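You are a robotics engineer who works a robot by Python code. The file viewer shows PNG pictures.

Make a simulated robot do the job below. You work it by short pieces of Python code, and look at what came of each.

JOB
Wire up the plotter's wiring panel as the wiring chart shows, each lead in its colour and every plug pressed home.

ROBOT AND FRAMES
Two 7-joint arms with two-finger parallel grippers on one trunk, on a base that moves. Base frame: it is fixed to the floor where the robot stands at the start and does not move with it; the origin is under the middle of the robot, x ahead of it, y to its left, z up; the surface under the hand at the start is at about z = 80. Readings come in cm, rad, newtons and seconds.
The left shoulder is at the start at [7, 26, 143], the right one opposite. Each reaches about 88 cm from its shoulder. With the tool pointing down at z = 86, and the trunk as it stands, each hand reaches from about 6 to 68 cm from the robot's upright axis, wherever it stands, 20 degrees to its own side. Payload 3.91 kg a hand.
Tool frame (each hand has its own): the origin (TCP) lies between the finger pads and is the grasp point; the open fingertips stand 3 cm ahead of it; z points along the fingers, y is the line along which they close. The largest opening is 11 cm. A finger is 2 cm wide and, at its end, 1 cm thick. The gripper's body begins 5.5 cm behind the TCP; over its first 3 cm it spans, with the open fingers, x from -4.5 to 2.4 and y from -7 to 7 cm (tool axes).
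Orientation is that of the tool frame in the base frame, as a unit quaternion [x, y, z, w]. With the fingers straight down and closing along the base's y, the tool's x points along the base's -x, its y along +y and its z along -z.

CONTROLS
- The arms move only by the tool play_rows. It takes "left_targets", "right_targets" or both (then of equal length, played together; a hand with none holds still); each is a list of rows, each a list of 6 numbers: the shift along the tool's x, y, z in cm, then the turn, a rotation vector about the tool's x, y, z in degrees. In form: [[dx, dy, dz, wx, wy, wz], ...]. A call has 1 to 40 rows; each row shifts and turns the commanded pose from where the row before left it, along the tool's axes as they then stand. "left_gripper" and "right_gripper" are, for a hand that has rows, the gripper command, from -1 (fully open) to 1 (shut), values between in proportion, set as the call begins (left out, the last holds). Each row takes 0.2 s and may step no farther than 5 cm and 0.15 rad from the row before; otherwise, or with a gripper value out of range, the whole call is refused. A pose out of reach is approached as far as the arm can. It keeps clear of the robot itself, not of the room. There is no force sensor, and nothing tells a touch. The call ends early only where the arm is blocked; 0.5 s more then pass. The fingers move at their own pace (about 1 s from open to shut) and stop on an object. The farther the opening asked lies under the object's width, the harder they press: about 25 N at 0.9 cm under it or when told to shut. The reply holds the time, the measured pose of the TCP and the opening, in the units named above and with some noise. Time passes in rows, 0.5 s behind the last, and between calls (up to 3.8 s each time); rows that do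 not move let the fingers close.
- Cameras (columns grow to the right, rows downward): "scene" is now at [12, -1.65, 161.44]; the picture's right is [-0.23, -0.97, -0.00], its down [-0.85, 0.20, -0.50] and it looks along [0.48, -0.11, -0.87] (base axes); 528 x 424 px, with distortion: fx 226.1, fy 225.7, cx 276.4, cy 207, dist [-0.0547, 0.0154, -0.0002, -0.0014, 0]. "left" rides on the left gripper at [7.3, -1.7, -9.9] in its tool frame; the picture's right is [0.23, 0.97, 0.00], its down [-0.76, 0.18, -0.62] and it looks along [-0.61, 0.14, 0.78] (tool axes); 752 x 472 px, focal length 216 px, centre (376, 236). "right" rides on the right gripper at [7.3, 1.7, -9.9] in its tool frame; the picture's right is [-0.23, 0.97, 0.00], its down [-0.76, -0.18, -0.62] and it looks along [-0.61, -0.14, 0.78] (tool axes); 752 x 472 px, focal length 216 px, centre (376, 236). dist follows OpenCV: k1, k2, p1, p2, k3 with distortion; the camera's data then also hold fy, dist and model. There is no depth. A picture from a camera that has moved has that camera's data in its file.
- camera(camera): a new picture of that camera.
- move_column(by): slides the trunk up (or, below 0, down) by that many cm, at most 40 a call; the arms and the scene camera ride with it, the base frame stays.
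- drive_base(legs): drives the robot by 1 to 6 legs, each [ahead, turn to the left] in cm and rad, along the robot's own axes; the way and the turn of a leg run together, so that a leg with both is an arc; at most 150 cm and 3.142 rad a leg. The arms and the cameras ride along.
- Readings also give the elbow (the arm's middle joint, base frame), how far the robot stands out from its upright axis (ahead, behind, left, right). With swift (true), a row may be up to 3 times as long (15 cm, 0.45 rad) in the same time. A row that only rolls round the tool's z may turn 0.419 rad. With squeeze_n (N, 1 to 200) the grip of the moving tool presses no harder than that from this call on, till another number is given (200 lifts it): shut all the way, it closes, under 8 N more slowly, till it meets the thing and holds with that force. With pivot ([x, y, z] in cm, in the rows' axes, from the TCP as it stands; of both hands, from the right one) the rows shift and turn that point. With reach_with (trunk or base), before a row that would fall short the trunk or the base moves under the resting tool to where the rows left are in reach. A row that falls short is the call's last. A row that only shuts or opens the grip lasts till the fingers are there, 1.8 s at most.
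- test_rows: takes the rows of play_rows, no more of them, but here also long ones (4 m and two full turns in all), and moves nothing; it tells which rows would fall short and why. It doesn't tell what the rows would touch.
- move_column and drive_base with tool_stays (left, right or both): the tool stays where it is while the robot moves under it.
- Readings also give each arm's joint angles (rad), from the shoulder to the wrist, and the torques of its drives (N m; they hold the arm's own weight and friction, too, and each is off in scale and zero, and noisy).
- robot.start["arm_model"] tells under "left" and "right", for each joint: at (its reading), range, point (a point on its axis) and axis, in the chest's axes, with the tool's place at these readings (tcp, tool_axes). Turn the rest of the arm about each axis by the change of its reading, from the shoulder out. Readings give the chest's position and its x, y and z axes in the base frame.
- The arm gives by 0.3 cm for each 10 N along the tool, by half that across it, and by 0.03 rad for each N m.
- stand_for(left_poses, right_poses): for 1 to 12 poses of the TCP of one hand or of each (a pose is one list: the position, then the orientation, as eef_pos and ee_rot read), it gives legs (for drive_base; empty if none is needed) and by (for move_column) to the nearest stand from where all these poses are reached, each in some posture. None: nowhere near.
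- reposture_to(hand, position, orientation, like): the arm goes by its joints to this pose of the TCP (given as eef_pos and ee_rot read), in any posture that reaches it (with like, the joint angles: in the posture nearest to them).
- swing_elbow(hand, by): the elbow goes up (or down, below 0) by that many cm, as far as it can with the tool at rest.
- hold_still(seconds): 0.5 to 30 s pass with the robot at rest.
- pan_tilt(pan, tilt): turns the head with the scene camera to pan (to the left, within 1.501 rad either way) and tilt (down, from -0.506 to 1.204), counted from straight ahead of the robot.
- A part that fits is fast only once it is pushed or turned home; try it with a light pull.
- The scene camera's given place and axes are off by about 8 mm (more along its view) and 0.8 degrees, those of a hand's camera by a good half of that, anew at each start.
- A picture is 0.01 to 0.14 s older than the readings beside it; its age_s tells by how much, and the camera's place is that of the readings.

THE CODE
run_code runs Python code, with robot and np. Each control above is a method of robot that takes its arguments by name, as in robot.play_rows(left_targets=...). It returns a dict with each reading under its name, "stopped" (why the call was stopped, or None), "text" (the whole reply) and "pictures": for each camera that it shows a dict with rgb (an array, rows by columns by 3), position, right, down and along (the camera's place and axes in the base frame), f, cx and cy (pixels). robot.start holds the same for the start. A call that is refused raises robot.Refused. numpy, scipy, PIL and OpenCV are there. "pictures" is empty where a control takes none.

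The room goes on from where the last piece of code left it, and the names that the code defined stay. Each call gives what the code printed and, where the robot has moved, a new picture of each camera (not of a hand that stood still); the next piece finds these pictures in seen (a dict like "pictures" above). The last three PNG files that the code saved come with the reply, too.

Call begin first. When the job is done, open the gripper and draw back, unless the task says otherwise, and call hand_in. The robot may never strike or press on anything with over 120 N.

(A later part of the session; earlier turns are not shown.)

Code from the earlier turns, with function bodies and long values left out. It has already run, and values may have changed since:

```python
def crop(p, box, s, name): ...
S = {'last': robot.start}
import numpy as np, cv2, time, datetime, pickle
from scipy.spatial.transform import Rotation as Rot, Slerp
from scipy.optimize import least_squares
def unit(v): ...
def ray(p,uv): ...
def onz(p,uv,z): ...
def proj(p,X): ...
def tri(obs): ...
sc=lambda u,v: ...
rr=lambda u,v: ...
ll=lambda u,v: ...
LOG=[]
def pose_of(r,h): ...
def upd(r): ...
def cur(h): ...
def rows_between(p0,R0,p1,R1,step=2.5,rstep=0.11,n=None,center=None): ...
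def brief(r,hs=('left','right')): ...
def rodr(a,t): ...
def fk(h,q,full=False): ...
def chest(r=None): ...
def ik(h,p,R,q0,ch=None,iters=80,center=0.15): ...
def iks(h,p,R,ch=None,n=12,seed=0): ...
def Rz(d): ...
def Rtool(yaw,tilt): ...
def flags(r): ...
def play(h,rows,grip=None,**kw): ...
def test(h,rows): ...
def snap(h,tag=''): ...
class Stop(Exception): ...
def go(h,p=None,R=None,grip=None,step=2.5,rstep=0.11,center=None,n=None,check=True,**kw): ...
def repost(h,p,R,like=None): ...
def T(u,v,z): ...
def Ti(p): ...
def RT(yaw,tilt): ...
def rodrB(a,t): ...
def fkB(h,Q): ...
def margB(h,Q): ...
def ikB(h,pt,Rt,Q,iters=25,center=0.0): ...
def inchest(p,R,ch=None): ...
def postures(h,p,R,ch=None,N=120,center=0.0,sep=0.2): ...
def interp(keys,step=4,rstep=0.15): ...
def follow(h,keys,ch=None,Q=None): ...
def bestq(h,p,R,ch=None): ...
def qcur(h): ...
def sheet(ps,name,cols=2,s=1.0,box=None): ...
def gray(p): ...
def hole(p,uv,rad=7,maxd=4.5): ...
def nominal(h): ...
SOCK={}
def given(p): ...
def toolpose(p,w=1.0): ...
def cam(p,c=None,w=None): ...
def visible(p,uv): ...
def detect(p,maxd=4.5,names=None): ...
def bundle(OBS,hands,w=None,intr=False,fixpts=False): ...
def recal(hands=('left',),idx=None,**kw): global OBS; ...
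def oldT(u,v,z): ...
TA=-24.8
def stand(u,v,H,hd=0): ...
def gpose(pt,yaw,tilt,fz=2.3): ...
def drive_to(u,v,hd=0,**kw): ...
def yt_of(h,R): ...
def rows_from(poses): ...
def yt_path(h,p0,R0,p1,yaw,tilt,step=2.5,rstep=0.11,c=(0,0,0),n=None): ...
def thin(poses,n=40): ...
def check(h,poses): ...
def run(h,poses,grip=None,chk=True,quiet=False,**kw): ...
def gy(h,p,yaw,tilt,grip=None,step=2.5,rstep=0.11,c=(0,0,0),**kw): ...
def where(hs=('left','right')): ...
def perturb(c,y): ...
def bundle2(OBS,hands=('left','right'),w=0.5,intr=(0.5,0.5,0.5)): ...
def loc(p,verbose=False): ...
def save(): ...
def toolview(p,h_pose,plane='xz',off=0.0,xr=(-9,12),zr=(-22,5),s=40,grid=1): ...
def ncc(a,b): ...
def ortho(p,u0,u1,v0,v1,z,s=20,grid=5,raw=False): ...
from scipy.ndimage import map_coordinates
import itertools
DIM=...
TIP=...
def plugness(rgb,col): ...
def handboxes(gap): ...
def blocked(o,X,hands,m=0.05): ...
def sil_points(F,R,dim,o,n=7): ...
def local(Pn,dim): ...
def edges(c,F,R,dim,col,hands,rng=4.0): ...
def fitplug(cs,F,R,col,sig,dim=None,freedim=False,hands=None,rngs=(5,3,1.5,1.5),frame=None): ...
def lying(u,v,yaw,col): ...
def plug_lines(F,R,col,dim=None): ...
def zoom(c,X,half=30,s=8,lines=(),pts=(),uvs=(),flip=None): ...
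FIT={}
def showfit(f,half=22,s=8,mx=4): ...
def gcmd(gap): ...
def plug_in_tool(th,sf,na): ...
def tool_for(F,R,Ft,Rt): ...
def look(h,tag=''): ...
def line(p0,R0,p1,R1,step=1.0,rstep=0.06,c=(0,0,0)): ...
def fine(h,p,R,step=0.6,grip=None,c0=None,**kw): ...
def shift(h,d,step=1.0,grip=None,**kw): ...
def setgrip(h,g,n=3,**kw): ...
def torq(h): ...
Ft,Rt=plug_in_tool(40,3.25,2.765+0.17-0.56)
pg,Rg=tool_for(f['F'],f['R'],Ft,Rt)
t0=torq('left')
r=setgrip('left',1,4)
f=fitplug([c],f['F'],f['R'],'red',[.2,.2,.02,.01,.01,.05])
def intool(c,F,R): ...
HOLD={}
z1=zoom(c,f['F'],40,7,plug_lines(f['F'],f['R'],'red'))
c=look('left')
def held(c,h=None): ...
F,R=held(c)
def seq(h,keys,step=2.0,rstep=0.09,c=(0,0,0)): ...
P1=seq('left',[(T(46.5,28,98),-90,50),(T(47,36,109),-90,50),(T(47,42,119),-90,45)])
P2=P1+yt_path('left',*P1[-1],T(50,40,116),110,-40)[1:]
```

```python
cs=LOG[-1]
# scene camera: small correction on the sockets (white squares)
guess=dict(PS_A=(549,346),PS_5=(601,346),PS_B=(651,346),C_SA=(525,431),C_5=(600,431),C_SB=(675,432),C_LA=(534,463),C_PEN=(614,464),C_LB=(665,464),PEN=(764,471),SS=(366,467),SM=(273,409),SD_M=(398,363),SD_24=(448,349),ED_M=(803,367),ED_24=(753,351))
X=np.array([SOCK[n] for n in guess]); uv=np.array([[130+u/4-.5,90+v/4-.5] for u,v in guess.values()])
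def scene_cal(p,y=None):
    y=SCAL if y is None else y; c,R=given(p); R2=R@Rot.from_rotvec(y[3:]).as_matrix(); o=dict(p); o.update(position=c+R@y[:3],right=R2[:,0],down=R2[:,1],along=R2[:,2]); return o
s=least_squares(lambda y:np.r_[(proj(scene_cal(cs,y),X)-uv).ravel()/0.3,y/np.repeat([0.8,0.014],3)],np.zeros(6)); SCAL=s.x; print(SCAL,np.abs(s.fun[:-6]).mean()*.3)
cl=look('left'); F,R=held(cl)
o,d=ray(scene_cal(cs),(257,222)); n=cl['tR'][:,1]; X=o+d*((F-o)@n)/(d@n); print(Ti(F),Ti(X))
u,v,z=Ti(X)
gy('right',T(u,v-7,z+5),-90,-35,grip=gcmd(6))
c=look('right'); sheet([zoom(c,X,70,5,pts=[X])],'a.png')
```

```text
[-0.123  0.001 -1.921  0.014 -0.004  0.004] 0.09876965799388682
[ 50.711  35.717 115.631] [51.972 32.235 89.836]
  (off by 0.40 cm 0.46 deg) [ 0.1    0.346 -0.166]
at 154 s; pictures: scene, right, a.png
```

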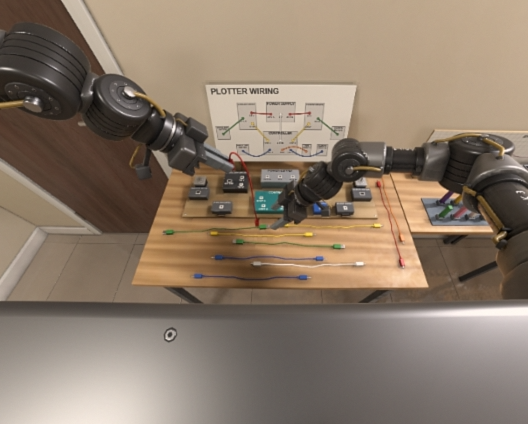

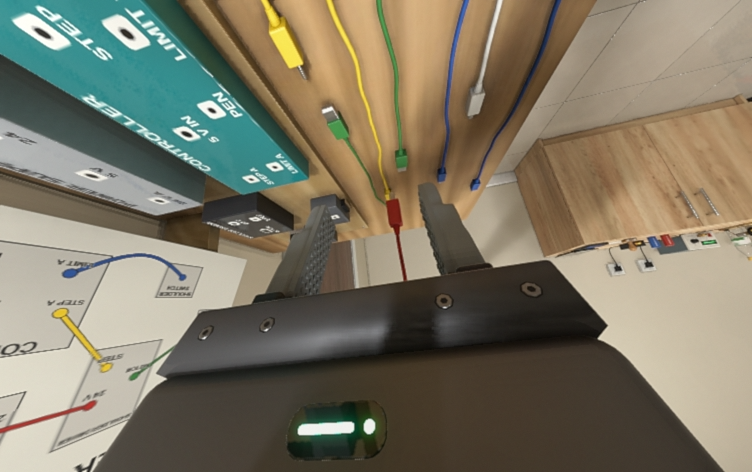

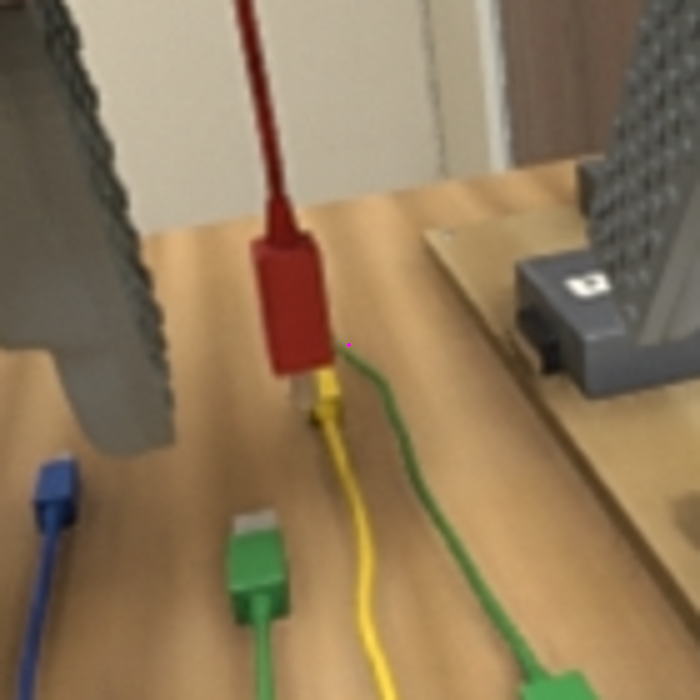

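```python
lib14 = r'''
def blob(c,col,X,rad=45):
    """centre of the thick part of that colour nearest to the projection of X"""
    uv=proj(c,X); d=(X-c['position'])@c['along']; k=max(2,int(round(0.62*c['f']/d)))
    m=plugness(np.asarray(c['rgb'],np.float32),col).astype(np.uint8)
    m=cv2.morphologyEx(m,cv2.MORPH_OPEN,cv2.getStructuringElement(cv2.MORPH_ELLIPSE,(k,k)) if k>3 else np.ones((k,k),np.uint8))
    n,lab,st,cen=cv2.connectedComponentsWithStats(m); a0=2.5*(c['f']/d)**2
    cand=[(np.linalg.norm(cen[i]-uv),i) for i in range(1,n) if 0.35*a0<st[i,4]<4*a0 and np.linalg.norm(cen[i]-uv)<rad]
    return None if not cand else cen[min(cand)[1]]-(0.5 if k%2==0 else 0)
def hanging(X,yaw,col):
    """plug with its body centre at X, tip down, whose 'height' axis points to yaw+180"""
    a=np.array([0,0,-1.]); n=-Rz(TA+yaw)[:,0]; return np.asarray(X)+a*DIM[col][0]/2,np.stack([a,np.cross(n,a),n],1)
def describe(f):
    a=Ti(f['R'][:,0]); n=Ti(-f['R'][:,2])
    print('  F',Ti(f['F']).round(2),'lean U %.1f V %.1f'%(np.degrees(a[0]),np.degrees(a[1])),'face yaw %.1f'%np.degrees(np.arctan2(n[1],n[0])),'n',f['n'],'res %.2f'%f['rms'],'sd',f['sd'][:3].round(2),np.degrees(f['sd'][3:6]).round(1))
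def fithang(cs,X,col,yaws=(-120,-90,-60),hands=None):
    best=None
    for yw in yaws:
        f=fitplug(cs,*hanging(X,yw,col),col,[.5,.5,.5,.4,.2,.2],hands=hands)
        if f is None: continue
        f['score']=sum(f['n'])/(f['rms']+0.15)
        if best is None or f['score']>best['score']: best=f
    return best
'''
open('lib14.py','w').write(lib14); exec(lib14)
for i in range(4):
    upd(robot.hold_still(seconds=0.7)); c1=look('right'); print(blob(c1,'red',X))
gy('right',T(u-5,v-5,z+5),-135,-35)
upd(robot.hold_still(seconds=0.5)); c2=look('right')
X,e=tri([(c1,blob(c1,'red',X)),(c2,blob(c2,'red',X))]); print(Ti(X),e)
f=fithang([c1,c2],X,'red'); describe(f); sheet(showfit(f,30,9),'a.png')
```

```text
[394.296 213.806]
[394.356 213.808]
[394.149 213.504]
[394.23  213.565]
[51.058 32.106 91.02 ] [0.18575288888292968, 0.18634690214360322]
  F [50.9  32.04 89.92] lean U -1.2 V 2.4 face yaw -79.3 n [18, 34] res 0.15 sd [0.02 0.03 0.05] [2.5 1.6 1.1]
at 159 s; pictures: scene, right, a.png
```

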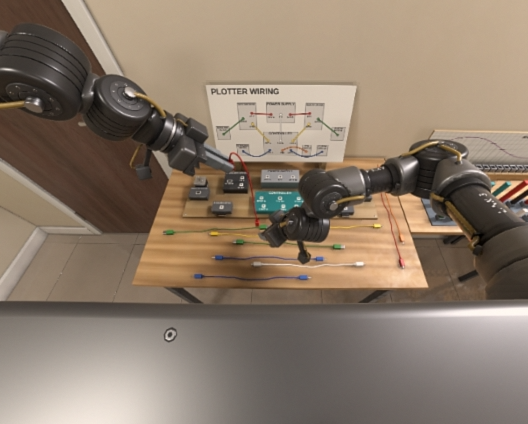

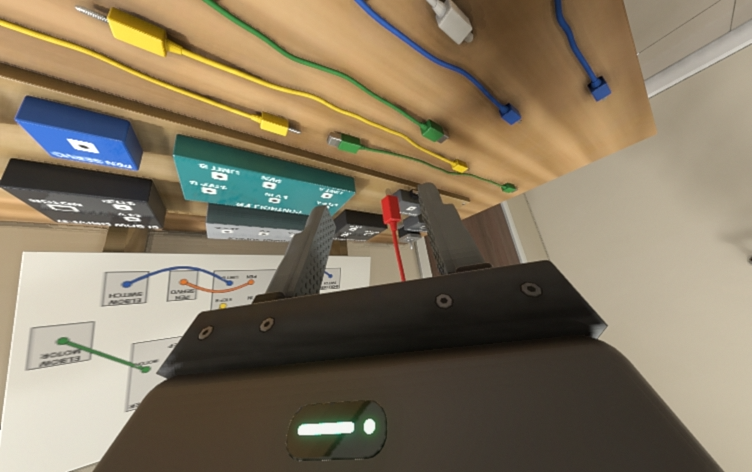

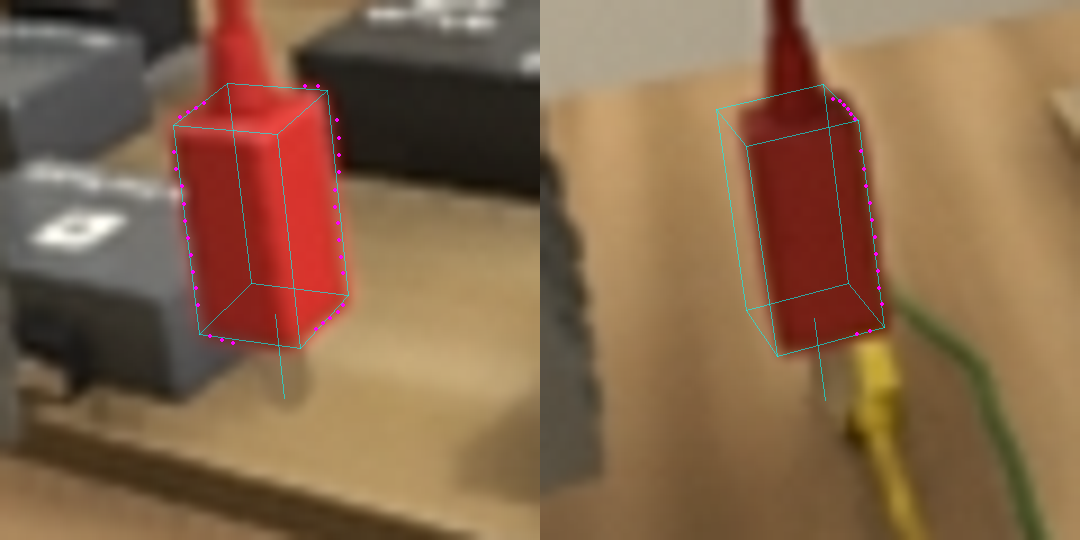

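```python
lib15 = r'''
def inl(f):
    r=np.concatenate([((proj(c,f['F']+local(e[0],f['dim'])@f['R'].T)-e[1])*e[2]).sum(1) for c,e in f['E']])
    w=np.concatenate([np.where((e[0][:,0]>0)&(e[0][:,0]<1),1.0,0.3) for c,e in f['E']])
    return float((w*np.exp(-(r/0.6)**2)).sum())
def fithang(cs,X,col,yaws=(-135,-120,-105,-90,-75,-60),hands=None,verbose=False):
    best=None
    for yw in yaws:
        f=fitplug(cs,*hanging(X,yw,col),col,[.5,.5,.5,.3,.15,.15],hands=hands,rngs=(4,4,3,2,1.5))
        if f is None: continue
        f['score']=inl(f)
        if verbose: print(yw,round(f['score'],1),end=''); describe(f)
        if best is None or f['score']>best['score']: best=f
    return best
'''
open('lib15.py','w').write(lib15); exec(lib15)
DIM['red']=[2.3,1.12,1.12]
f=fithang([c1,c2],X,'red',verbose=True); describe(f); sheet(showfit(f,30,9),'a.png')
```

```text
-135 30.4  F [50.93 32.09 89.88] lean U -0.5 V 4.3 face yaw -81.2 n [15, 34] res 0.17 sd [0.03 0.02 0.05] [2.8 1.4 1. ]
-120 30.3  F [50.93 32.09 89.88] lean U -0.5 V 4.3 face yaw -80.7 n [15, 34] res 0.17 sd [0.03 0.03 0.05] [2.8 1.4 1. ]
-105 30.7  F [50.92 32.08 89.89] lean U -0.5 V 4.3 face yaw -79.7 n [16, 34] res 0.18 sd [0.02 0.03 0.05] [2.6 1.4 1.1]
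-90 30.7  F [50.92 32.07 89.89] lean U -0.5 V 4.1 face yaw -79.1 n [16, 34] res 0.17 sd [0.02 0.04 0.04] [2.6 1.3 1.1]
-75 27.0  F [51.02 32.13 89.86] lean U 2.6 V 5.1 face yaw -80.9 n [19, 34] res 0.28 sd [0.03 0.04 0.03] [2.3 1.3 1.1]
-60 30.4  F [50.9  32.05 89.9 ] lean U -0.3 V 3.9 face yaw -76.4 n [17, 34] res 0.14 sd [0.02 0.05 0.02] [2.  1.2 1.3]
  F [50.92 32.07 89.89] lean U -0.5 V 4.1 face yaw -79.1 n [16, 34] res 0.17 sd [0.02 0.04 0.04] [2.6 1.3 1.1]
at 159 s; pictures: a.png
```

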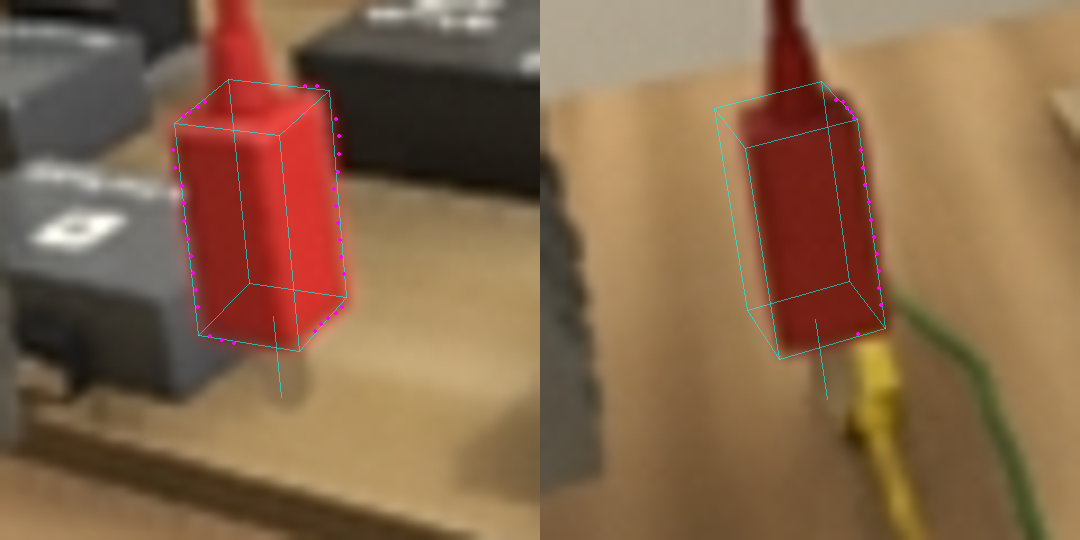

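```python
F,R=hanging(X,-93,'red'); c=c1
Pn,D=sil_points(F,R,DIM['red'],c['position']); Xw=F+local(Pn,DIM['red'])@R.T
print(c['gap'],blocked(c['position'],Xw,[(c['tp'],c['tR'],c['gap'])],0.08).astype(int))
e=edges(c,F,R,DIM['red'],'red',[(c['tp'],c['tR'],c['gap'])],4); print(len(Pn),len(e[0]))
sheet([zoom(c,F+[0,0,.6],30,9,plug_lines(F,R,'red'),uvs=e[1])],'a.png')
row=np.asarray(c['rgb'])[213,383:407]; print(np.c_[row,plugness(row.astype(np.float32),'red')].T)
```

```text
6.03 [0 0 0 0 0 0 0 0 0 0 0 0 0 0 0 0 0 0 0 0 0 0 0 0 0 0 0 0 0 0 0 0 0 0 0 0 0 0 0 0 0 0 0 0 0 0 0 0]
48 36
[[167 167 169 171 141 109 108 115 115 114 115 116 117 116 114 110 103 117 161 177 172 168 163 160]
 [130 131 133 131  90  43  31  32  32  31  31  31  32  32  31  30  28  51 108 135 136 132 127 126]
 [ 85  86  89  93  60  24  17  21  20  19  21  21  22  22  21  19  15  31  77  95  92  87  83  81]
 [  0   0   0   0   0   0   1   1   1   1   1   1   1   1   1   1   1   0   0   0   0   0   0   0]]
at 159 s; pictures: a.png
```

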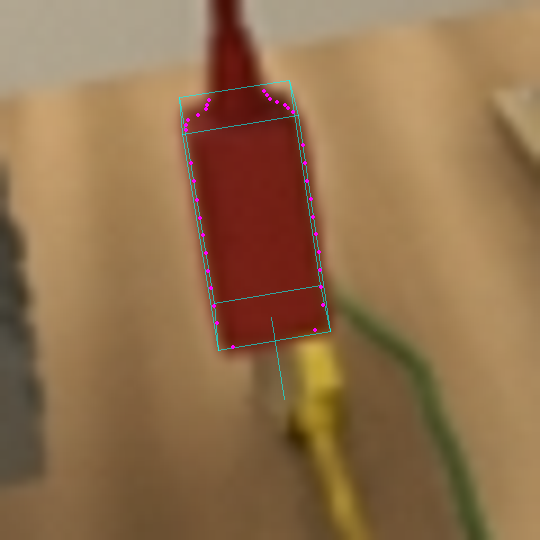

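```python
lib16 = r'''
def plugness(rgb,col):
    hsv=cv2.cvtColor(np.clip(rgb,0,255).astype(np.float32).reshape(-1,1,3)/255,cv2.COLOR_RGB2HSV).reshape(rgb.shape); H,S_,V=hsv[...,0],hsv[...,1],hsv[...,2]
    if col=='red': return ((H>345)|(H<14))&(S_>0.45)&(V>0.1)
    if col=='orange': return (H>11)&(H<30)&(S_>0.66)&(V>0.25)
    if col=='yellow': return (((H>42)&(H<66)&(S_>0.42))|((H>36)&(H<66)&(S_>0.68)))&(V>0.2)
    if col=='green': return (H>75)&(H<152)&(S_>0.28)&(V>0.08)
    if col=='blue': return (H>203)&(H<240)&(S_>0.33)&(V>0.1)
    if col=='white': return (S_<0.22)&(V>0.5)
def sil_points(F,R,dim,c):
    L,W,H=dim; lo=np.array([-L,-W/2,-H/2]); hi=np.array([0,W/2,H/2]); oc=R.T@(c['position']-F); P=[];D=[]
    for k in range(3):
        i,j=[x for x in range(3) if x!=k]
        for si,sj in itertools.product((0,1),(0,1)):
            fi=(oc[i]>hi[i]) if si else (oc[i]<lo[i]); fj=(oc[j]>hi[j]) if sj else (oc[j]<lo[j])
            if fi==fj: continue
            q=np.zeros((2,3)); q[1,k]=1; q[:,i]=si; q[:,j]=sj; uv=proj(c,F+local(q,dim)@R.T); ln=np.linalg.norm(uv[1]-uv[0])
            if not 6<ln<300: continue
            for t in np.linspace(2/ln,1-2/ln,max(2,int((ln-4)/1.6)+1)): P.append(q[0]+t*(q[1]-q[0])); D.append(np.eye(3)[k])
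    return np.array(P),np.array(D)
def edges(c,F,R,dim,col,hands,rng=4.0):
    if (F-c['position'])@c['along']<4: return None
    Pn,D=sil_points(F,R,dim,c)
    if len(Pn)==0: return None
    X=F+local(Pn,dim)@R.T
    uv=proj(c,X); tg=proj(c,X+0.01*D@R.T)-uv; tg/=np.linalg.norm(tg,axis=1,keepdims=True); nr=np.c_[-tg[:,1],tg[:,0]]
    cen=proj(c,F-R[:,0]*dim[0]/2); nr*=np.sign(((uv-cen)*nr).sum(1))[:,None]
    ok=~blocked(c['position'],X,hands,0.08)&(uv[:,0]>8)&(uv[:,0]<743)&(uv[:,1]>8)&(uv[:,1]<463)
    for s0,s1,rad in ((0,TIP[col][0],TIP[col][1]/2),(-dim[0]-3,-dim[0],0.36)):
        a,b=proj(c,F+R[:,0]*s0),proj(c,F+R[:,0]*s1); t=np.clip(((uv-a)@(b-a))/((b-a)@(b-a)+1e-9),-0.05 if s0==0 else 0,1 if s0==0 else 1.02)
        dd=np.linalg.norm(uv-a-t[:,None]*(b-a),axis=1); sc_=c['f']/((F-c['position'])@c['along'])
        ok&=~((dd<rad*sc_+(0.5 if s0==0 else 1.0))&(Pn[:,0]==(1 if s0==0 else 0)))
    ts=np.arange(-rng-4,rng+4.01,0.25); Q=uv[:,None]+ts[None,:,None]*nr[:,None]; img=np.asarray(c['rgb'],np.float32)
    prof=np.stack([map_coordinates(img[...,k],[Q[...,1],Q[...,0]],order=1,mode='nearest') for k in range(3)],-1); m=plugness(prof,col); out=[]
    for k in np.nonzero(ok)[0]:
        js=[j for j in range(15,len(ts)-15) if m[k,j-4:j+1].all() and not m[k,j+1:j+7].any()]
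        if not js: continue
        j=min(js,key=lambda j:abs(ts[j])); t=None; j0=j
        for it in range(2):
            ci=prof[k,j-7:j-4].mean(0); co=prof[k,j+6:j+9].mean(0)
            if np.linalg.norm(ci-co)<20: t=None; break
            al=(prof[k,j-5:j+7]-co)@(ci-co)/((ci-co)@(ci-co)); cr=np.nonzero((al[:-1]>=.5)&(al[1:]<.5))[0]
            if len(cr)==0: t=None; break
            i=cr[np.argmin(np.abs(cr-5))]; t=ts[j-5+i]+0.25*(al[i]-.5)/(al[i]-al[i+1]); j=j-5+i
        if t is not None and abs(j-j0)<=5: out.append((k,t))
    if not out: return None
    k=np.array([o[0] for o in out]); t=np.array([o[1] for o in out])
    return Pn[k],uv[k]+t[:,None]*nr[k],nr[k]
def inl(f):
    r=np.concatenate([((proj(c,f['F']+local(e[0],f['dim'])@f['R'].T)-e[1])*e[2]).sum(1) for c,e in f['E']])
    return float(np.exp(-(r/0.6)**2).sum())
'''
open('lib16.py','w').write(lib16); exec(lib16)
for k in ('R1R','Y2R','Y1L','G1R','G2L','B1L','B2R','WL','ON'):
    f0=FIT[k]; col=f0['col']; cs=[c for c,e in f0['E'] if c['i']<48]
    F=f0['F'].copy(); F[2]=80.57
    g=fitplug(cs,F,f0['R'],col,[.5,.5,.1,.03,.03,.1],freedim=True); FIT[k]=g; print(k,Ti(g['F']),g['dim'],sum(g['n']),round(g['rms'],2))
f=fithang([c1,c2],X,'red',verbose=True); describe(f); sheet(showfit(f,30,9),'a.png')
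```

```text
R1R [46.011 19.939 80.559] [2.277 1.123 1.046] 211 0.17
Y2R [52.307 13.623 80.531] [2.283 1.075 1.166] 317 0.15
Y1L [56.1   24.433 80.58 ] [2.319 1.106 1.131] 309 0.16
G1R [55.394 30.013 80.628] [2.302 1.453 1.08 ] 316 0.18
G2L [49.453 40.062 80.614] [2.273 1.412 1.2  ] 205 0.11
B1L [43.573 46.538 80.569] [2.299 1.124 1.055] 189 0.12
B2R [37.17  16.356 80.532] [2.288 1.097 1.059] 211 0.07
WL [41.489 33.597 80.551] [2.347 1.2   1.116] 89 0.07
ON [ 50.008 -17.021  80.564] [2.248 1.124 1.094] 39 0.09
-135 46.2  F [51.1  32.21 89.77] lean U -0.3 V 1.9 face yaw -97.0 n [25, 31] res 0.11 sd [0.02 0.03 0.04] [1.  1.9 0.8]
-120 46.5  F [51.1  32.2  89.78] lean U -0.3 V 1.8 face yaw -96.9 n [25, 31] res 0.11 sd [0.02 0.02 0.04] [1.  1.9 0.8]
-105 46.5  F [51.1  32.2  89.78] lean U -0.3 V 1.8 face yaw -96.8 n [25, 31] res 0.11 sd [0.02 0.02 0.04] [1.  1.9 0.8]
-90 49.0  F [51.06 32.15 89.81] lean U -0.6 V 1.4 face yaw -89.4 n [26, 31] res 0.11 sd [0.02 0.02 0.04] [1.  1.7 0.9]
-75 49.1  F [51.06 32.15 89.81] lean U -0.6 V 1.4 face yaw -89.3 n [26, 31] res 0.10 sd [0.02 0.03 0.04] [1.  1.7 1. ]
-60 49.1  F [51.06 32.15 89.81] lean U -0.6 V 1.4 face yaw -89.2 n [26, 31] res 0.10 sd [0.02 0.03 0.03] [1.  1.6 1.1]
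  F [51.06 32.15 89.81] lean U -0.6 V 1.4 face yaw -89.3 n [26, 31] res 0.10 sd [0.02 0.03 0.04] [1.  1.7 1. ]
at 159 s; pictures: a.png
```

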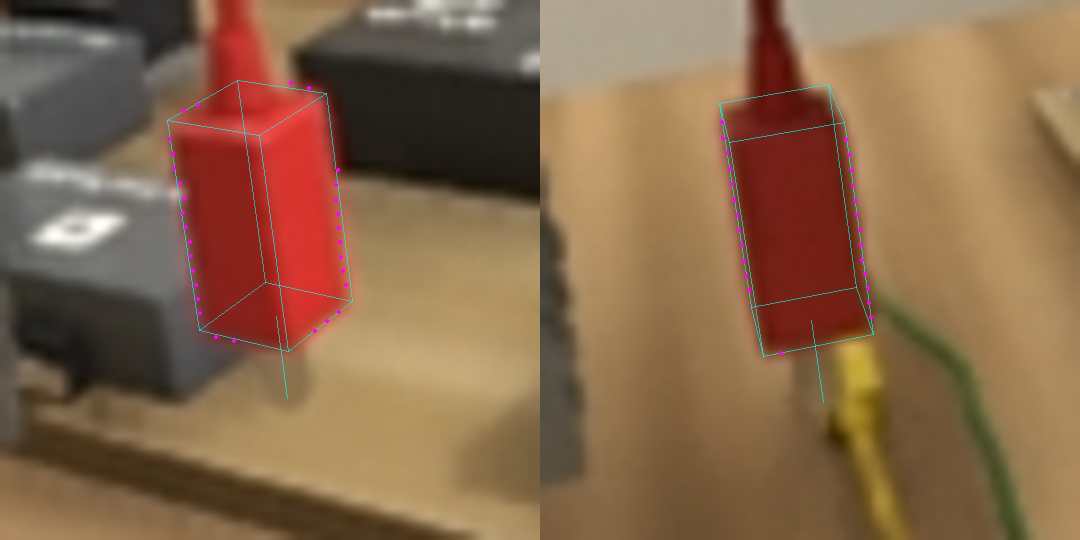

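```python
for k in ('red','white','yellow','blue','orange'): DIM[k]=[2.3,1.1,1.1]
DIM['green']=[2.3,1.44,1.1]
Ft,Rt=plug_in_tool(35,3.38,1.65)
pg,Rg=tool_for(f['F'],f['R'],Ft,Rt); print(Ti(pg),yt_of('right',Rg))
back=-f['R'][:,2]
run('right',line(*cur('right'),pg+back*4,Rg,1.5,0.09),grip=gcmd(3))
c3=look('right')
c4=fine('right',pg,Rg,step=0.8,c0=c3)
g=fitplug([c1,c2,c3,c4],f['F'],f['R'],'red',[.5,.5,.5,.3,.15,.15],rngs=(3,2,1.5)); describe(g); intool(c4,g['F'],g['R'])
sheet(showfit(g,30,7),'a.png',4)
```

```text
[51.111 30.422 93.145] (np.float64(-89.29557601990767), np.float64(-36.41235620687065))
 fine right err [-0.046  0.114 -0.037] 0.26 deg nloc 4
  F [51.05 32.16 89.79] lean U -0.7 V 1.1 face yaw -88.1 n [26, 28, 30, 41] res 0.09 sd [0.02 0.01 0.03] [0.6 1.5 0.5]
  in tool: th 35.0 side 0.1 roll 1.1 | sf 3.35 na 1.56 y -0.04
at 163 s; pictures: scene, right, a.png
```

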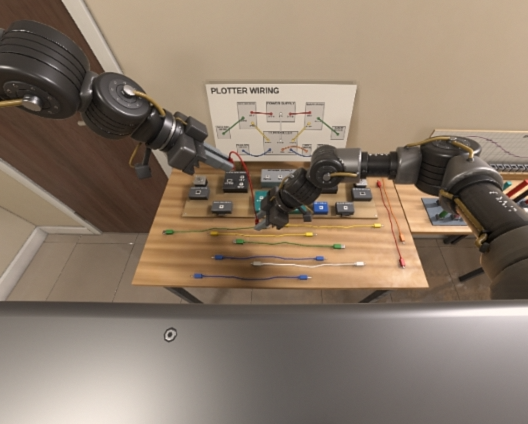

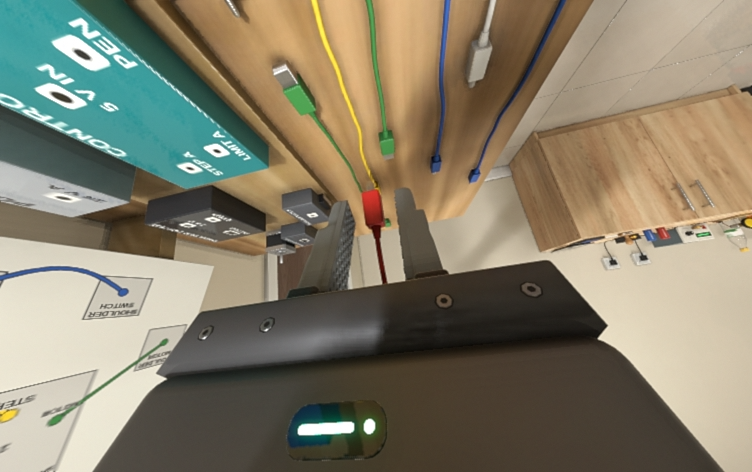

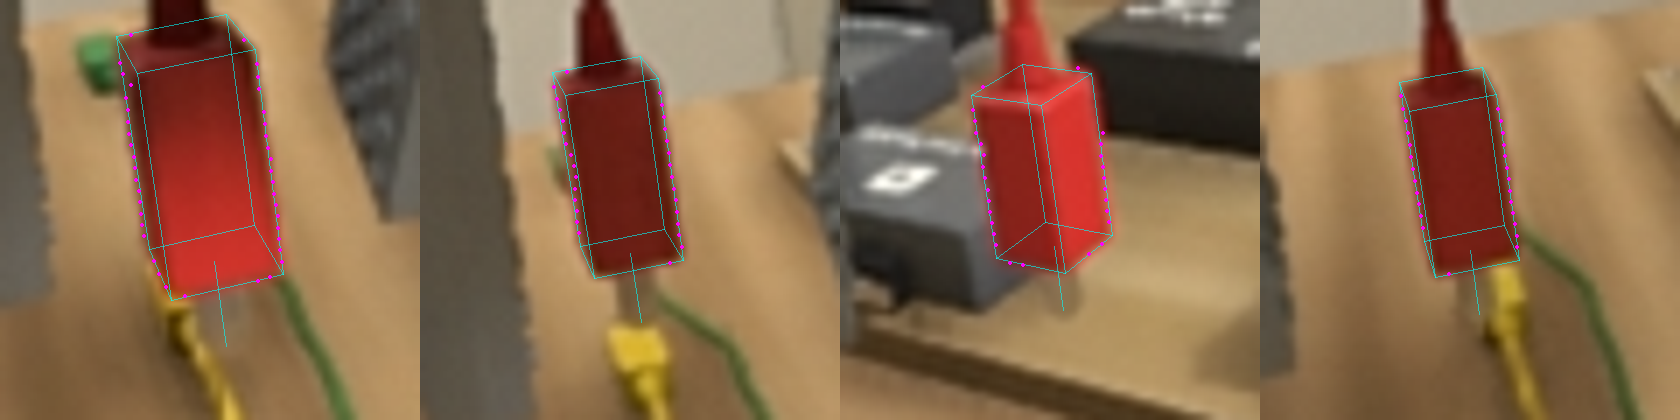

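```python
HOLD['right']=intool(c4,g['F'],g['R'])
setgrip('right',gcmd(1.6),3)
r=setgrip('right',1,4); print(r['right_finger_gap'])
HOLD['right']=plug_in_tool(35,3.35,1.56)
c5=look('right'); F,R=held(c5); z1=zoom(c5,F,30,8,plug_lines(F,R,'red'))
lib17 = r'''
def hp(h):
    p,R=cur(h); Ft,Rt=HOLD[h]; return p+R@Ft,R@Rt
def upright(h,F,yaw):
    """tool pose that stands the held plug upright, front face at F, hand on the side `yaw`"""
    a=np.array([0,0,-1.]); n=-Rz(TA+yaw)[:,0]; return tool_for(np.asarray(F,float),np.stack([a,np.cross(n,a),n],1),*HOLD[h])
def hand_pts(h,p,R,gap=1.1):
    P=[]
    for lo,hi in handboxes(gap)+[(np.array([7,-3.2,-13.2]),np.array([10.3,3.2,-9.9])),(np.array([-3.5,-3.5,-20]),np.array([3.5,3.5,-10]))]:
        g=[np.linspace(a,b,max(2,int((b-a)/1.5)+1)) for a,b in zip(lo,hi)]; P.append(np.array(list(itertools.product(*g))))
    return np.concatenate(P)@R.T+p
from scipy.spatial import cKDTree
def handdist(pl,pr,gl=1.1,gr=1.1):
    return cKDTree(hand_pts('left',*pl,gl)).query(hand_pts('right',*pr,gr))[0].min()
def resamp(P,n):
    t=np.linspace(0,len(P)-1,n+1); sl=Slerp(np.arange(len(P)),Rot.from_matrix([R for p,R in P])); ps=np.array([p for p,R in P])
    return list(zip(np.stack([np.interp(t,np.arange(len(P)),ps[:,k]) for k in range(3)],1),sl(t).as_matrix()))
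def both(PLf,PRf,mind=2.5,maxspan=27,tied=True):
    n=max(len(PLf),len(PRf))-1; A,B=resamp(PLf,n),resamp(PRf,n)
    gl,gr=S['last']['left_finger_gap'],S['last']['right_finger_gap']
    d=min(handdist(a,b,gl,gr) for a,b in list(zip(A,B))[::2]+[(A[-1],B[-1])])
    if d<mind: raise Stop('hands %.1f cm apart'%d)
    if tied:
        sp=[np.linalg.norm(a[0]+a[1]@HOLD['left'][0]-b[0]-b[1]@HOLD['right'][0]) for a,b in zip(A,B)]
        if max(sp)>max(maxspan,sp[0]+0.5): raise Stop('span %.1f'%max(sp))
    t=robot.test_rows(left_targets=rows_from(thin(A)),right_targets=rows_from(thin(B)))['text']
    if 'would fall short' in t: raise Stop(t)
    ra,rb=rows_from(A),rows_from(B)
    for i in range(0,n,40):
        r=upd(robot.play_rows(left_targets=ra[i:i+40],right_targets=rb[i:i+40]))
        if r['stopped'] or flags(r): raise Stop(str((r['stopped'],flags(r))))
    print('  hands at least %.1f cm apart'%d); return r
def to_up(h,keys,step=2.0,rstep=0.09):
    """path through upright plug poses [(F,yaw),...]"""
    out=[cur(h)]
    for F,yw in keys:
        p,R=upright(h,F,yw); y,t=yt_of(h,R); seg=yt_path(h,*out[-1],p,y,t,step,rstep,HOLD[h][0]); seg[-1]=(p,R); out+=seg[1:]
    return out
'''
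open('lib17.py','w').write(lib17); exec(lib17)
both(to_up('left',[(T(58,37,97),135)]),to_up('right',[(T(58,27,95),-135)]))
where()
cl,cr=look('left'),look('right'); print(cl['nloc'],cr['nloc'])
Fl,Rl=held(cl); Fr,Rr=held(cr)
sheet([z1,zoom(cl,Fr,30,8,plug_lines(Fr,Rr,'red')),zoom(cr,Fl,30,8,plug_lines(Fl,Rl,'red'))],'a.png',3)
```

```text
in tool: th 35.0 side 0.1 roll 1.1 | sf 3.35 na 1.56 y -0.04
1.07
  hands at least 7.0 cm apart
left [ 56.16  38.66 100.42] [135.4 -40. ] gap 1.09 q [ 1.59  0.66 -2.08  2.09 -0.45 -0.54  1.9 ] elbow [ 43.  73. 131.]
right [56.92 25.72 98.33] [-135.1  -34.9] gap 1.07 q [ 1.31  0.31 -1.63  1.86 -0.96 -0.65  2.09] elbow [ 48.  -9. 122.]
11 13
at 168 s; pictures: scene, right, left, a.png
```

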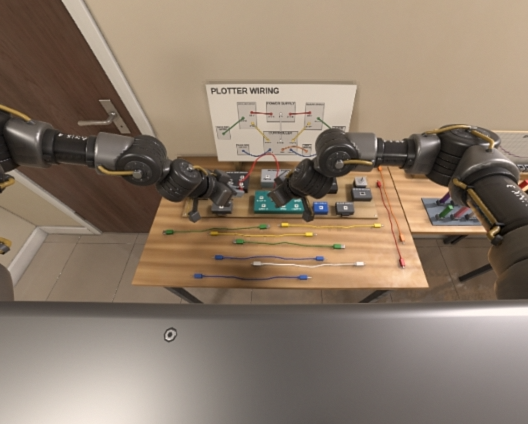

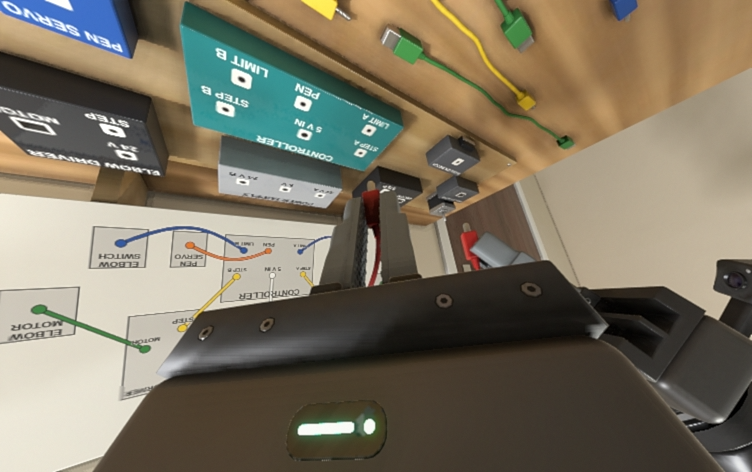

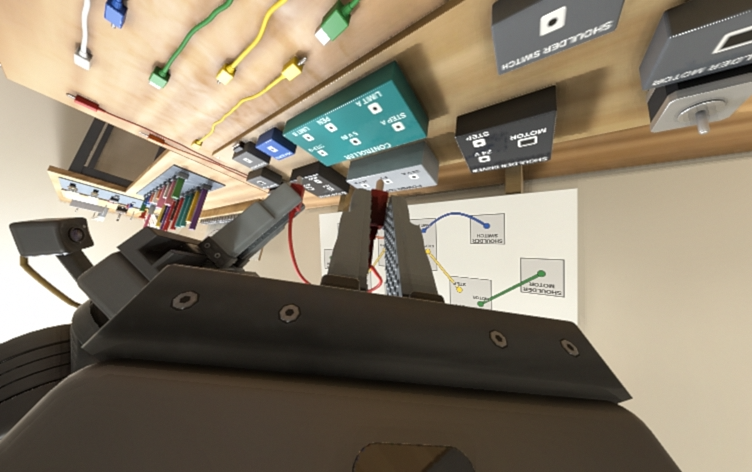

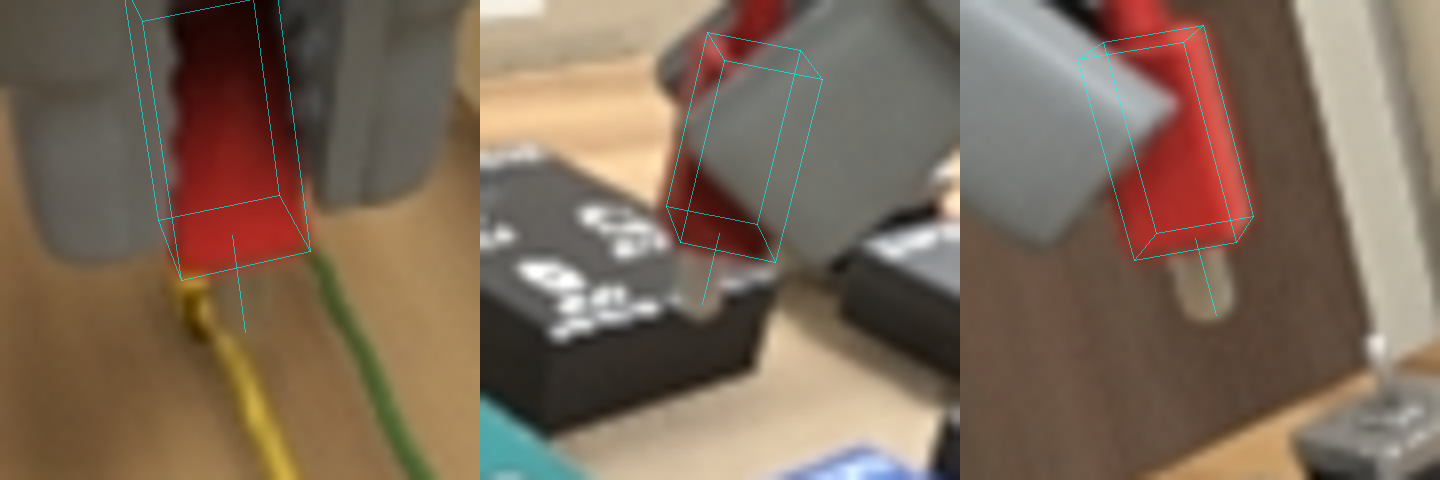

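```python
lib18 = r'''
VIEWS={'left':[],'right':[]}; HCOL={}
def other(h): return 'left' if h=='right' else 'right'
def into(c,tp,tR):
    o=dict(c); o['position']=tR.T@(c['position']-tp)
    for k in ('right','down','along'): o[k]=tR.T@c[k]
    o['tp']=tR.T@(c['tp']-tp); o['tR']=tR.T@c['tR']; o['flip']=c['down'][2]>0.5; return o
def pair():
    cl,cr=look('left'),look('right'); return dict(left=cl,right=cr)
def addviews(P,hs=('left','right')):
    for h in hs:
        c,o=P[h],P[other(h)]; v=into(o,c['tp'],c['tR']); v['hands']=[(np.zeros(3),np.eye(3),c['gap']),(v['tp'],v['tR'],o['gap'])]
        w=into(c,c['tp'],c['tR']); w['hands']=v['hands']; VIEWS[h]=[x for x in VIEWS[h] if x['cam']!=h]+[v,w]
_edges=edges
def edges(c,F,R,dim,col,hands,rng=4.0): return _edges(c,F,R,dim,col,c.get('hands',hands),rng)
def fithold(h,sig=(.08,.015,.1,.004,.025,.004),apply=True,last=None):
    Ft,Rt=HOLD[h]; V=VIEWS[h] if last is None else VIEWS[h][-last:]
    f=fitplug(V,Ft,Rt,HCOL[h],list(sig),rngs=(3,2,1.5,1.5))
    if f is None: print('no edges'); return None
    intool(dict(tp=np.zeros(3),tR=np.eye(3)),f['F'],f['R']); print('   n',f['n'],'res %.2f'%f['rms'],'sd',f['sd'][:3].round(3),np.degrees(f['sd'][4]).round(1))
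    if apply: HOLD[h]=(f['F'],f['R'])
    return f
def showhold(h,f=None,half=24,s=8,mx=4):
    Ft,Rt=HOLD[h]; E={id(c):e for c,e in f['E']} if f else {}
    return [zoom(c,Ft-Rt[:,0]*0.3,half,s,plug_lines(Ft,Rt,HCOL[h]),uvs=E[id(c)][1] if id(c) in E else (),flip=c['flip']) for c in VIEWS[h][-mx:]]
'''
open('lib18.py','w').write(lib18); exec(lib18)
HCOL.update(left='red',right='red'); TIP['red']=(1.0,0.55,0.55)
addviews(dict(left=cl,right=cr))
both(to_up('left',[(T(62,34,93),135)]),to_up('right',[(T(62,28,92),-135)]))
P=pair(); addviews(P); print(P['left']['nloc'],P['right']['nloc'])
fl=fithold('left'); fr=fithold('right')
sheet(showhold('left',fl,s=9)+showhold('right',fr,s=9),'a.png',3)
```

```text
hands at least 2.9 cm apart
9 13
  in tool: th 39.1 side -0.0 roll -0.0 | sf 3.32 na 2.26 y -0.00
   n [16, 20, 6] res 0.38 sd [0.014 0.012 0.016] 0.8
  in tool: th 35.6 side 0.0 roll 0.0 | sf 3.38 na 1.67 y -0.00
   n [9, 9, 3] res 0.26 sd [0.017 0.015 0.023] 0.9
at 170 s; pictures: scene, right, left, a.png
```

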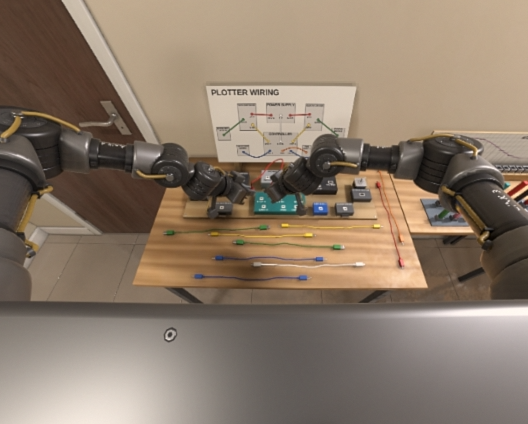

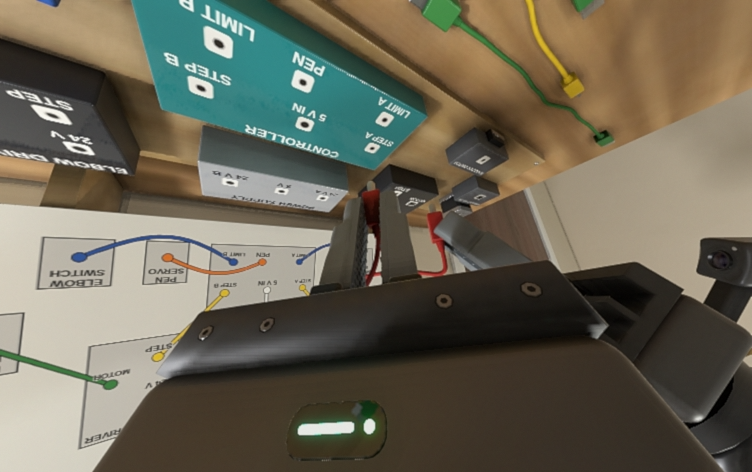

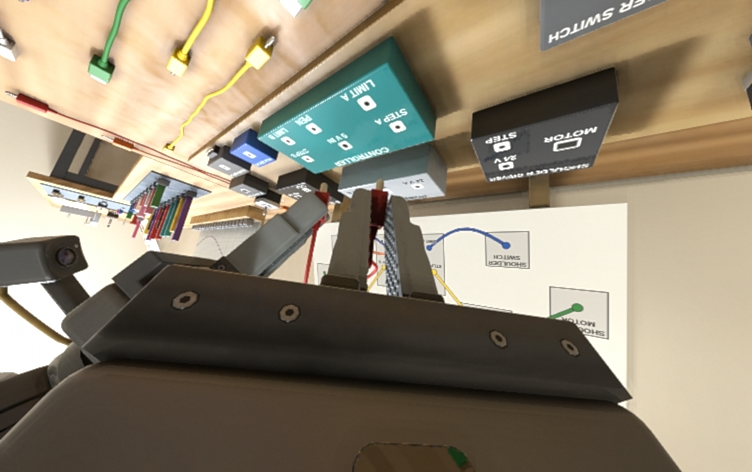

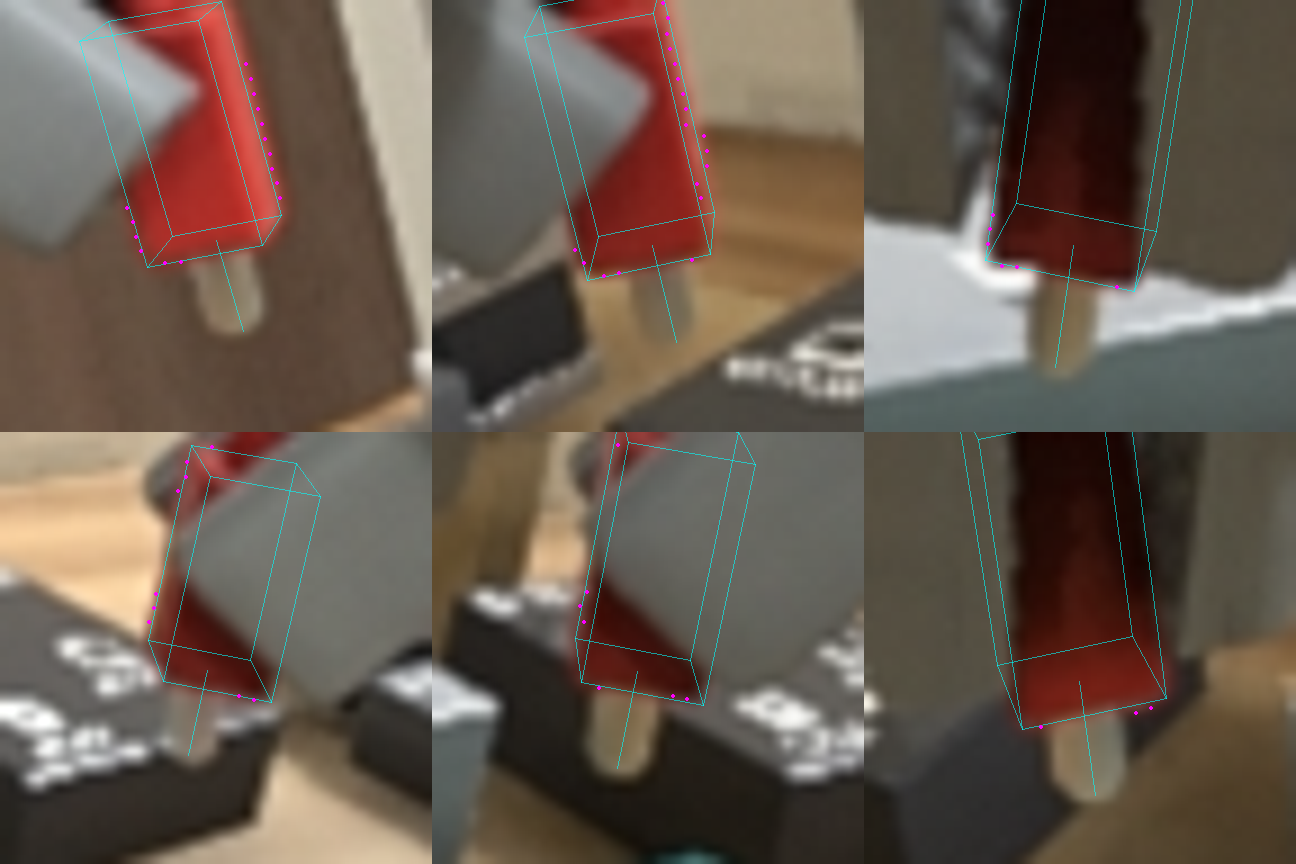

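```python
lib19 = r'''
def pin_edge(c,F,R,dim,col,hands,rng):
    tl,tw,th=TIP[col]; view=unit(F-c['position']); ca=view@R[:,0]
    if abs(ca)>0.75: return None
    s0=0.12+(max(ca,0)/np.sqrt(1-ca*ca))*0.72 if ca>0 else 0.25; s1=tl-0.22
    if s1-s0<0.08: s0=s1-0.08
    if s0>tl-0.2: return None
    ss=np.linspace(s0,s1,6); X=F+ss[:,None]*R[:,0]
    if blocked(c['position'],X,hands,0.3).any(): return None
    uv=proj(c,X); tg=unit(proj(c,F+R[:,0])-proj(c,F)); nr=np.array([-tg[1],tg[0]]); side=unit(np.cross(view,R[:,0]))
    if not (10<uv[0,0]<741 and 10<uv[0,1]<461): return None
    rad=tw/2 if col!='green' else abs(side@R[:,1])*tw/2+abs(side@R[:,2])*th/2
    r=abs((proj(c,X[3]+side*rad)-uv[3])@nr); ts=np.arange(-r-rng-3,r+rng+3,0.1); Q=uv[:,None]+ts[None,:,None]*nr; img=np.asarray(c['rgb'],np.float32)
    prof=np.stack([map_coordinates(img[...,k],[Q[...,1],Q[...,0]],order=1,mode='nearest') for k in range(3)],-1)
    g=np.linalg.norm(prof[:,10:]-prof[:,:-10],axis=2); g=np.median(g,0); g=np.convolve(g,np.ones(5)/5,'same'); tt=ts[5:-5]
    ds=np.arange(-min(rng,2),min(rng,2)+.01,0.05); best=None
    for rr in (r-0.4,r-0.2,r,r+0.2,r+0.4):
        a,b=np.interp(ds-rr,tt,g),np.interp(ds+rr,tt,g); k=np.argmax(a*b)
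        if best is None or a[k]*b[k]>best[0]: best=(a[k]*b[k],ds[k],min(a[k],b[k]),k)
    if best[2]<12 or best[3] in (0,len(ds)-1): return None
    w=int(np.clip(best[2]/4,3,12)); sm=ss.mean()
    return np.tile([1+sm/dim[0],.5,.5],(w,1)),np.tile(proj(c,F+sm*R[:,0])+best[1]*nr,(w,1)),np.tile(nr,(w,1))
USEPIN=[True]
def edges(c,F,R,dim,col,hands,rng=4.0):
    hands=c.get('hands',hands); e=_edges(c,F,R,dim,col,hands,rng)
    p=pin_edge(c,F,R,dim,col,hands,rng) if USEPIN[0] and rng<=2 and 'hands' in c else None
    if p is None: return e
    return p if e is None else tuple(np.concatenate([a,b]) for a,b in zip(e,p))
'''
open('lib19.py','w').write(lib19); exec(lib19)
for k in ('red','white','yellow','blue','orange'): DIM[k]=[2.32,1.14,1.14]
DIM['green']=[2.32,1.46,1.14]
fl=fithold('left'); fr=fithold('right')
sheet(showhold('left',fl,s=9)+showhold('right',fr,s=9),'a.png',3)
```

```text
in tool: th 39.5 side -0.0 roll 0.0 | sf 3.30 na 2.27 y -0.00
   n [27, 26, 15] res 0.30 sd [0.015 0.008 0.008] 0.5
  in tool: th 34.3 side 0.1 roll -0.0 | sf 3.43 na 1.59 y 0.00
   n [13, 21, 15] res 0.14 sd [0.016 0.009 0.01 ] 0.6
at 170 s; pictures: a.png
```

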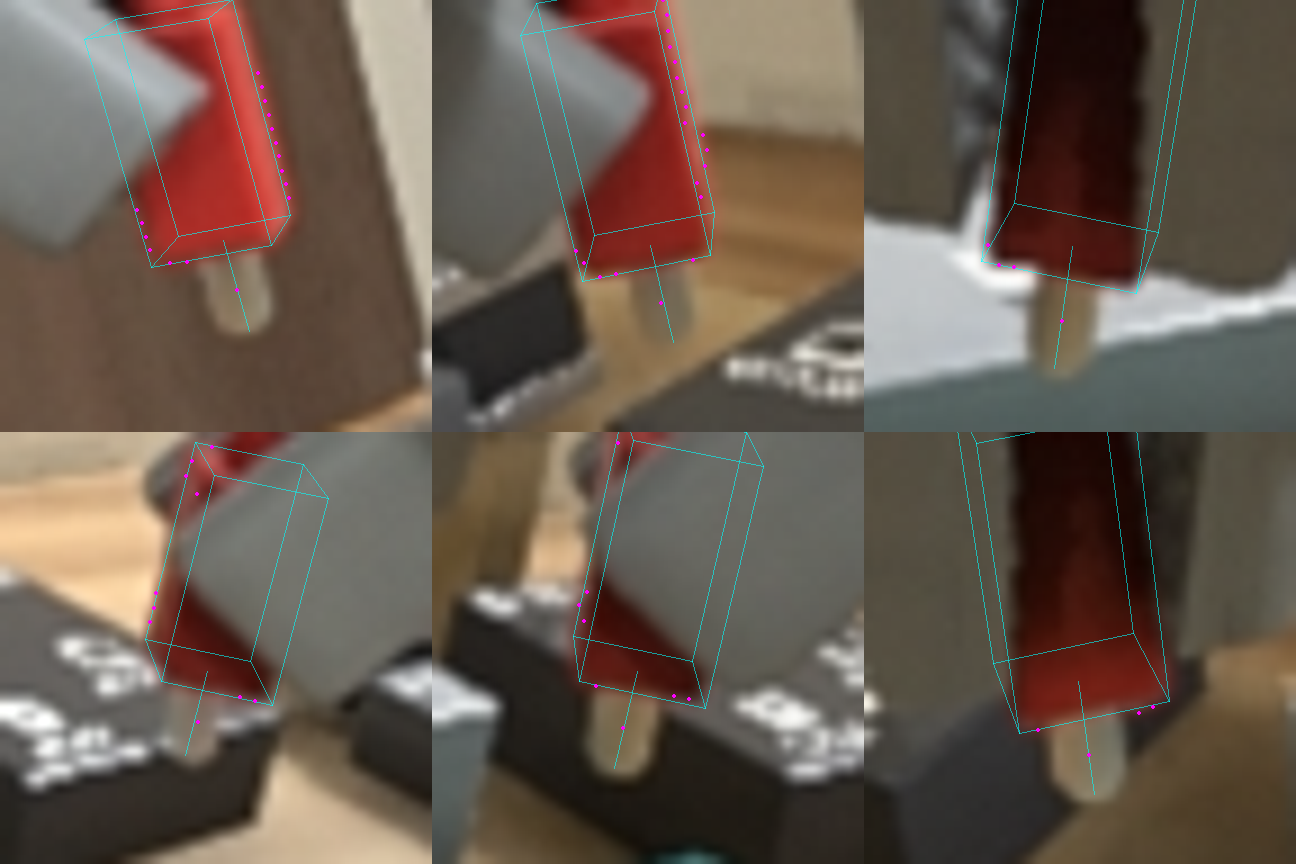

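```python
up=np.array([0,0,1.])
both(to_up('left',[(T(66,40,92),135),(SOCK['SD_24']+2.5*up,135)]),to_up('right',[(T(66,30,92),-135),(SOCK['PS_A']+2.5*up,-135)]))
where()
P=pair()
def tiperr(c,name):
    F,R=held(c); tip=F+R[:,0]*TIP[HCOL[c['cam']]][0]; e=Ti(tip-SOCK[name]); a=Ti(R[:,0])
    print('  %s tip-socket U %.3f V %.3f z %.3f | lean %.1f %.1f | nloc %d'%(c['cam'],*e,np.degrees(a[0]),np.degrees(a[1]),c['nloc'])); return e
tiperr(P['left'],'SD_24'); tiperr(P['right'],'PS_A')
def showins(P,h,name,half=30,s=7):
    F,R=held(P[h]); X=SOCK[name]
    return [zoom(P[k],X+0.8*up,half,s,plug_lines(F,R,HCOL[h])+[np.array([X,X+0.4*up])]) for k in (h,other(h))]
sheet(showins(P,'left','SD_24')+showins(P,'right','PS_A'),'a.png',4)
```

```text
hands at least 2.8 cm apart
left [74.18 41.87 90.29] [135.1 -39.3] gap 1.09 q [ 1.36  0.42 -2.06  1.17 -0.28  0.03  1.6 ] elbow [ 46.  65. 124.]
right [74.15 28.79 91.14] [-135.1  -34.4] gap 1.07 q [ 1.25  0.02 -1.68  0.84 -0.66 -0.17  1.52] elbow [ 48.   2. 120.]
  left tip-socket U 0.072 V 0.145 z 1.497 | lean -0.2 0.2 | nloc 5
  right tip-socket U 0.051 V -0.114 z 1.385 | lean 0.1 0.1 | nloc 7
at 172 s; pictures: scene, right, left, a.png
```

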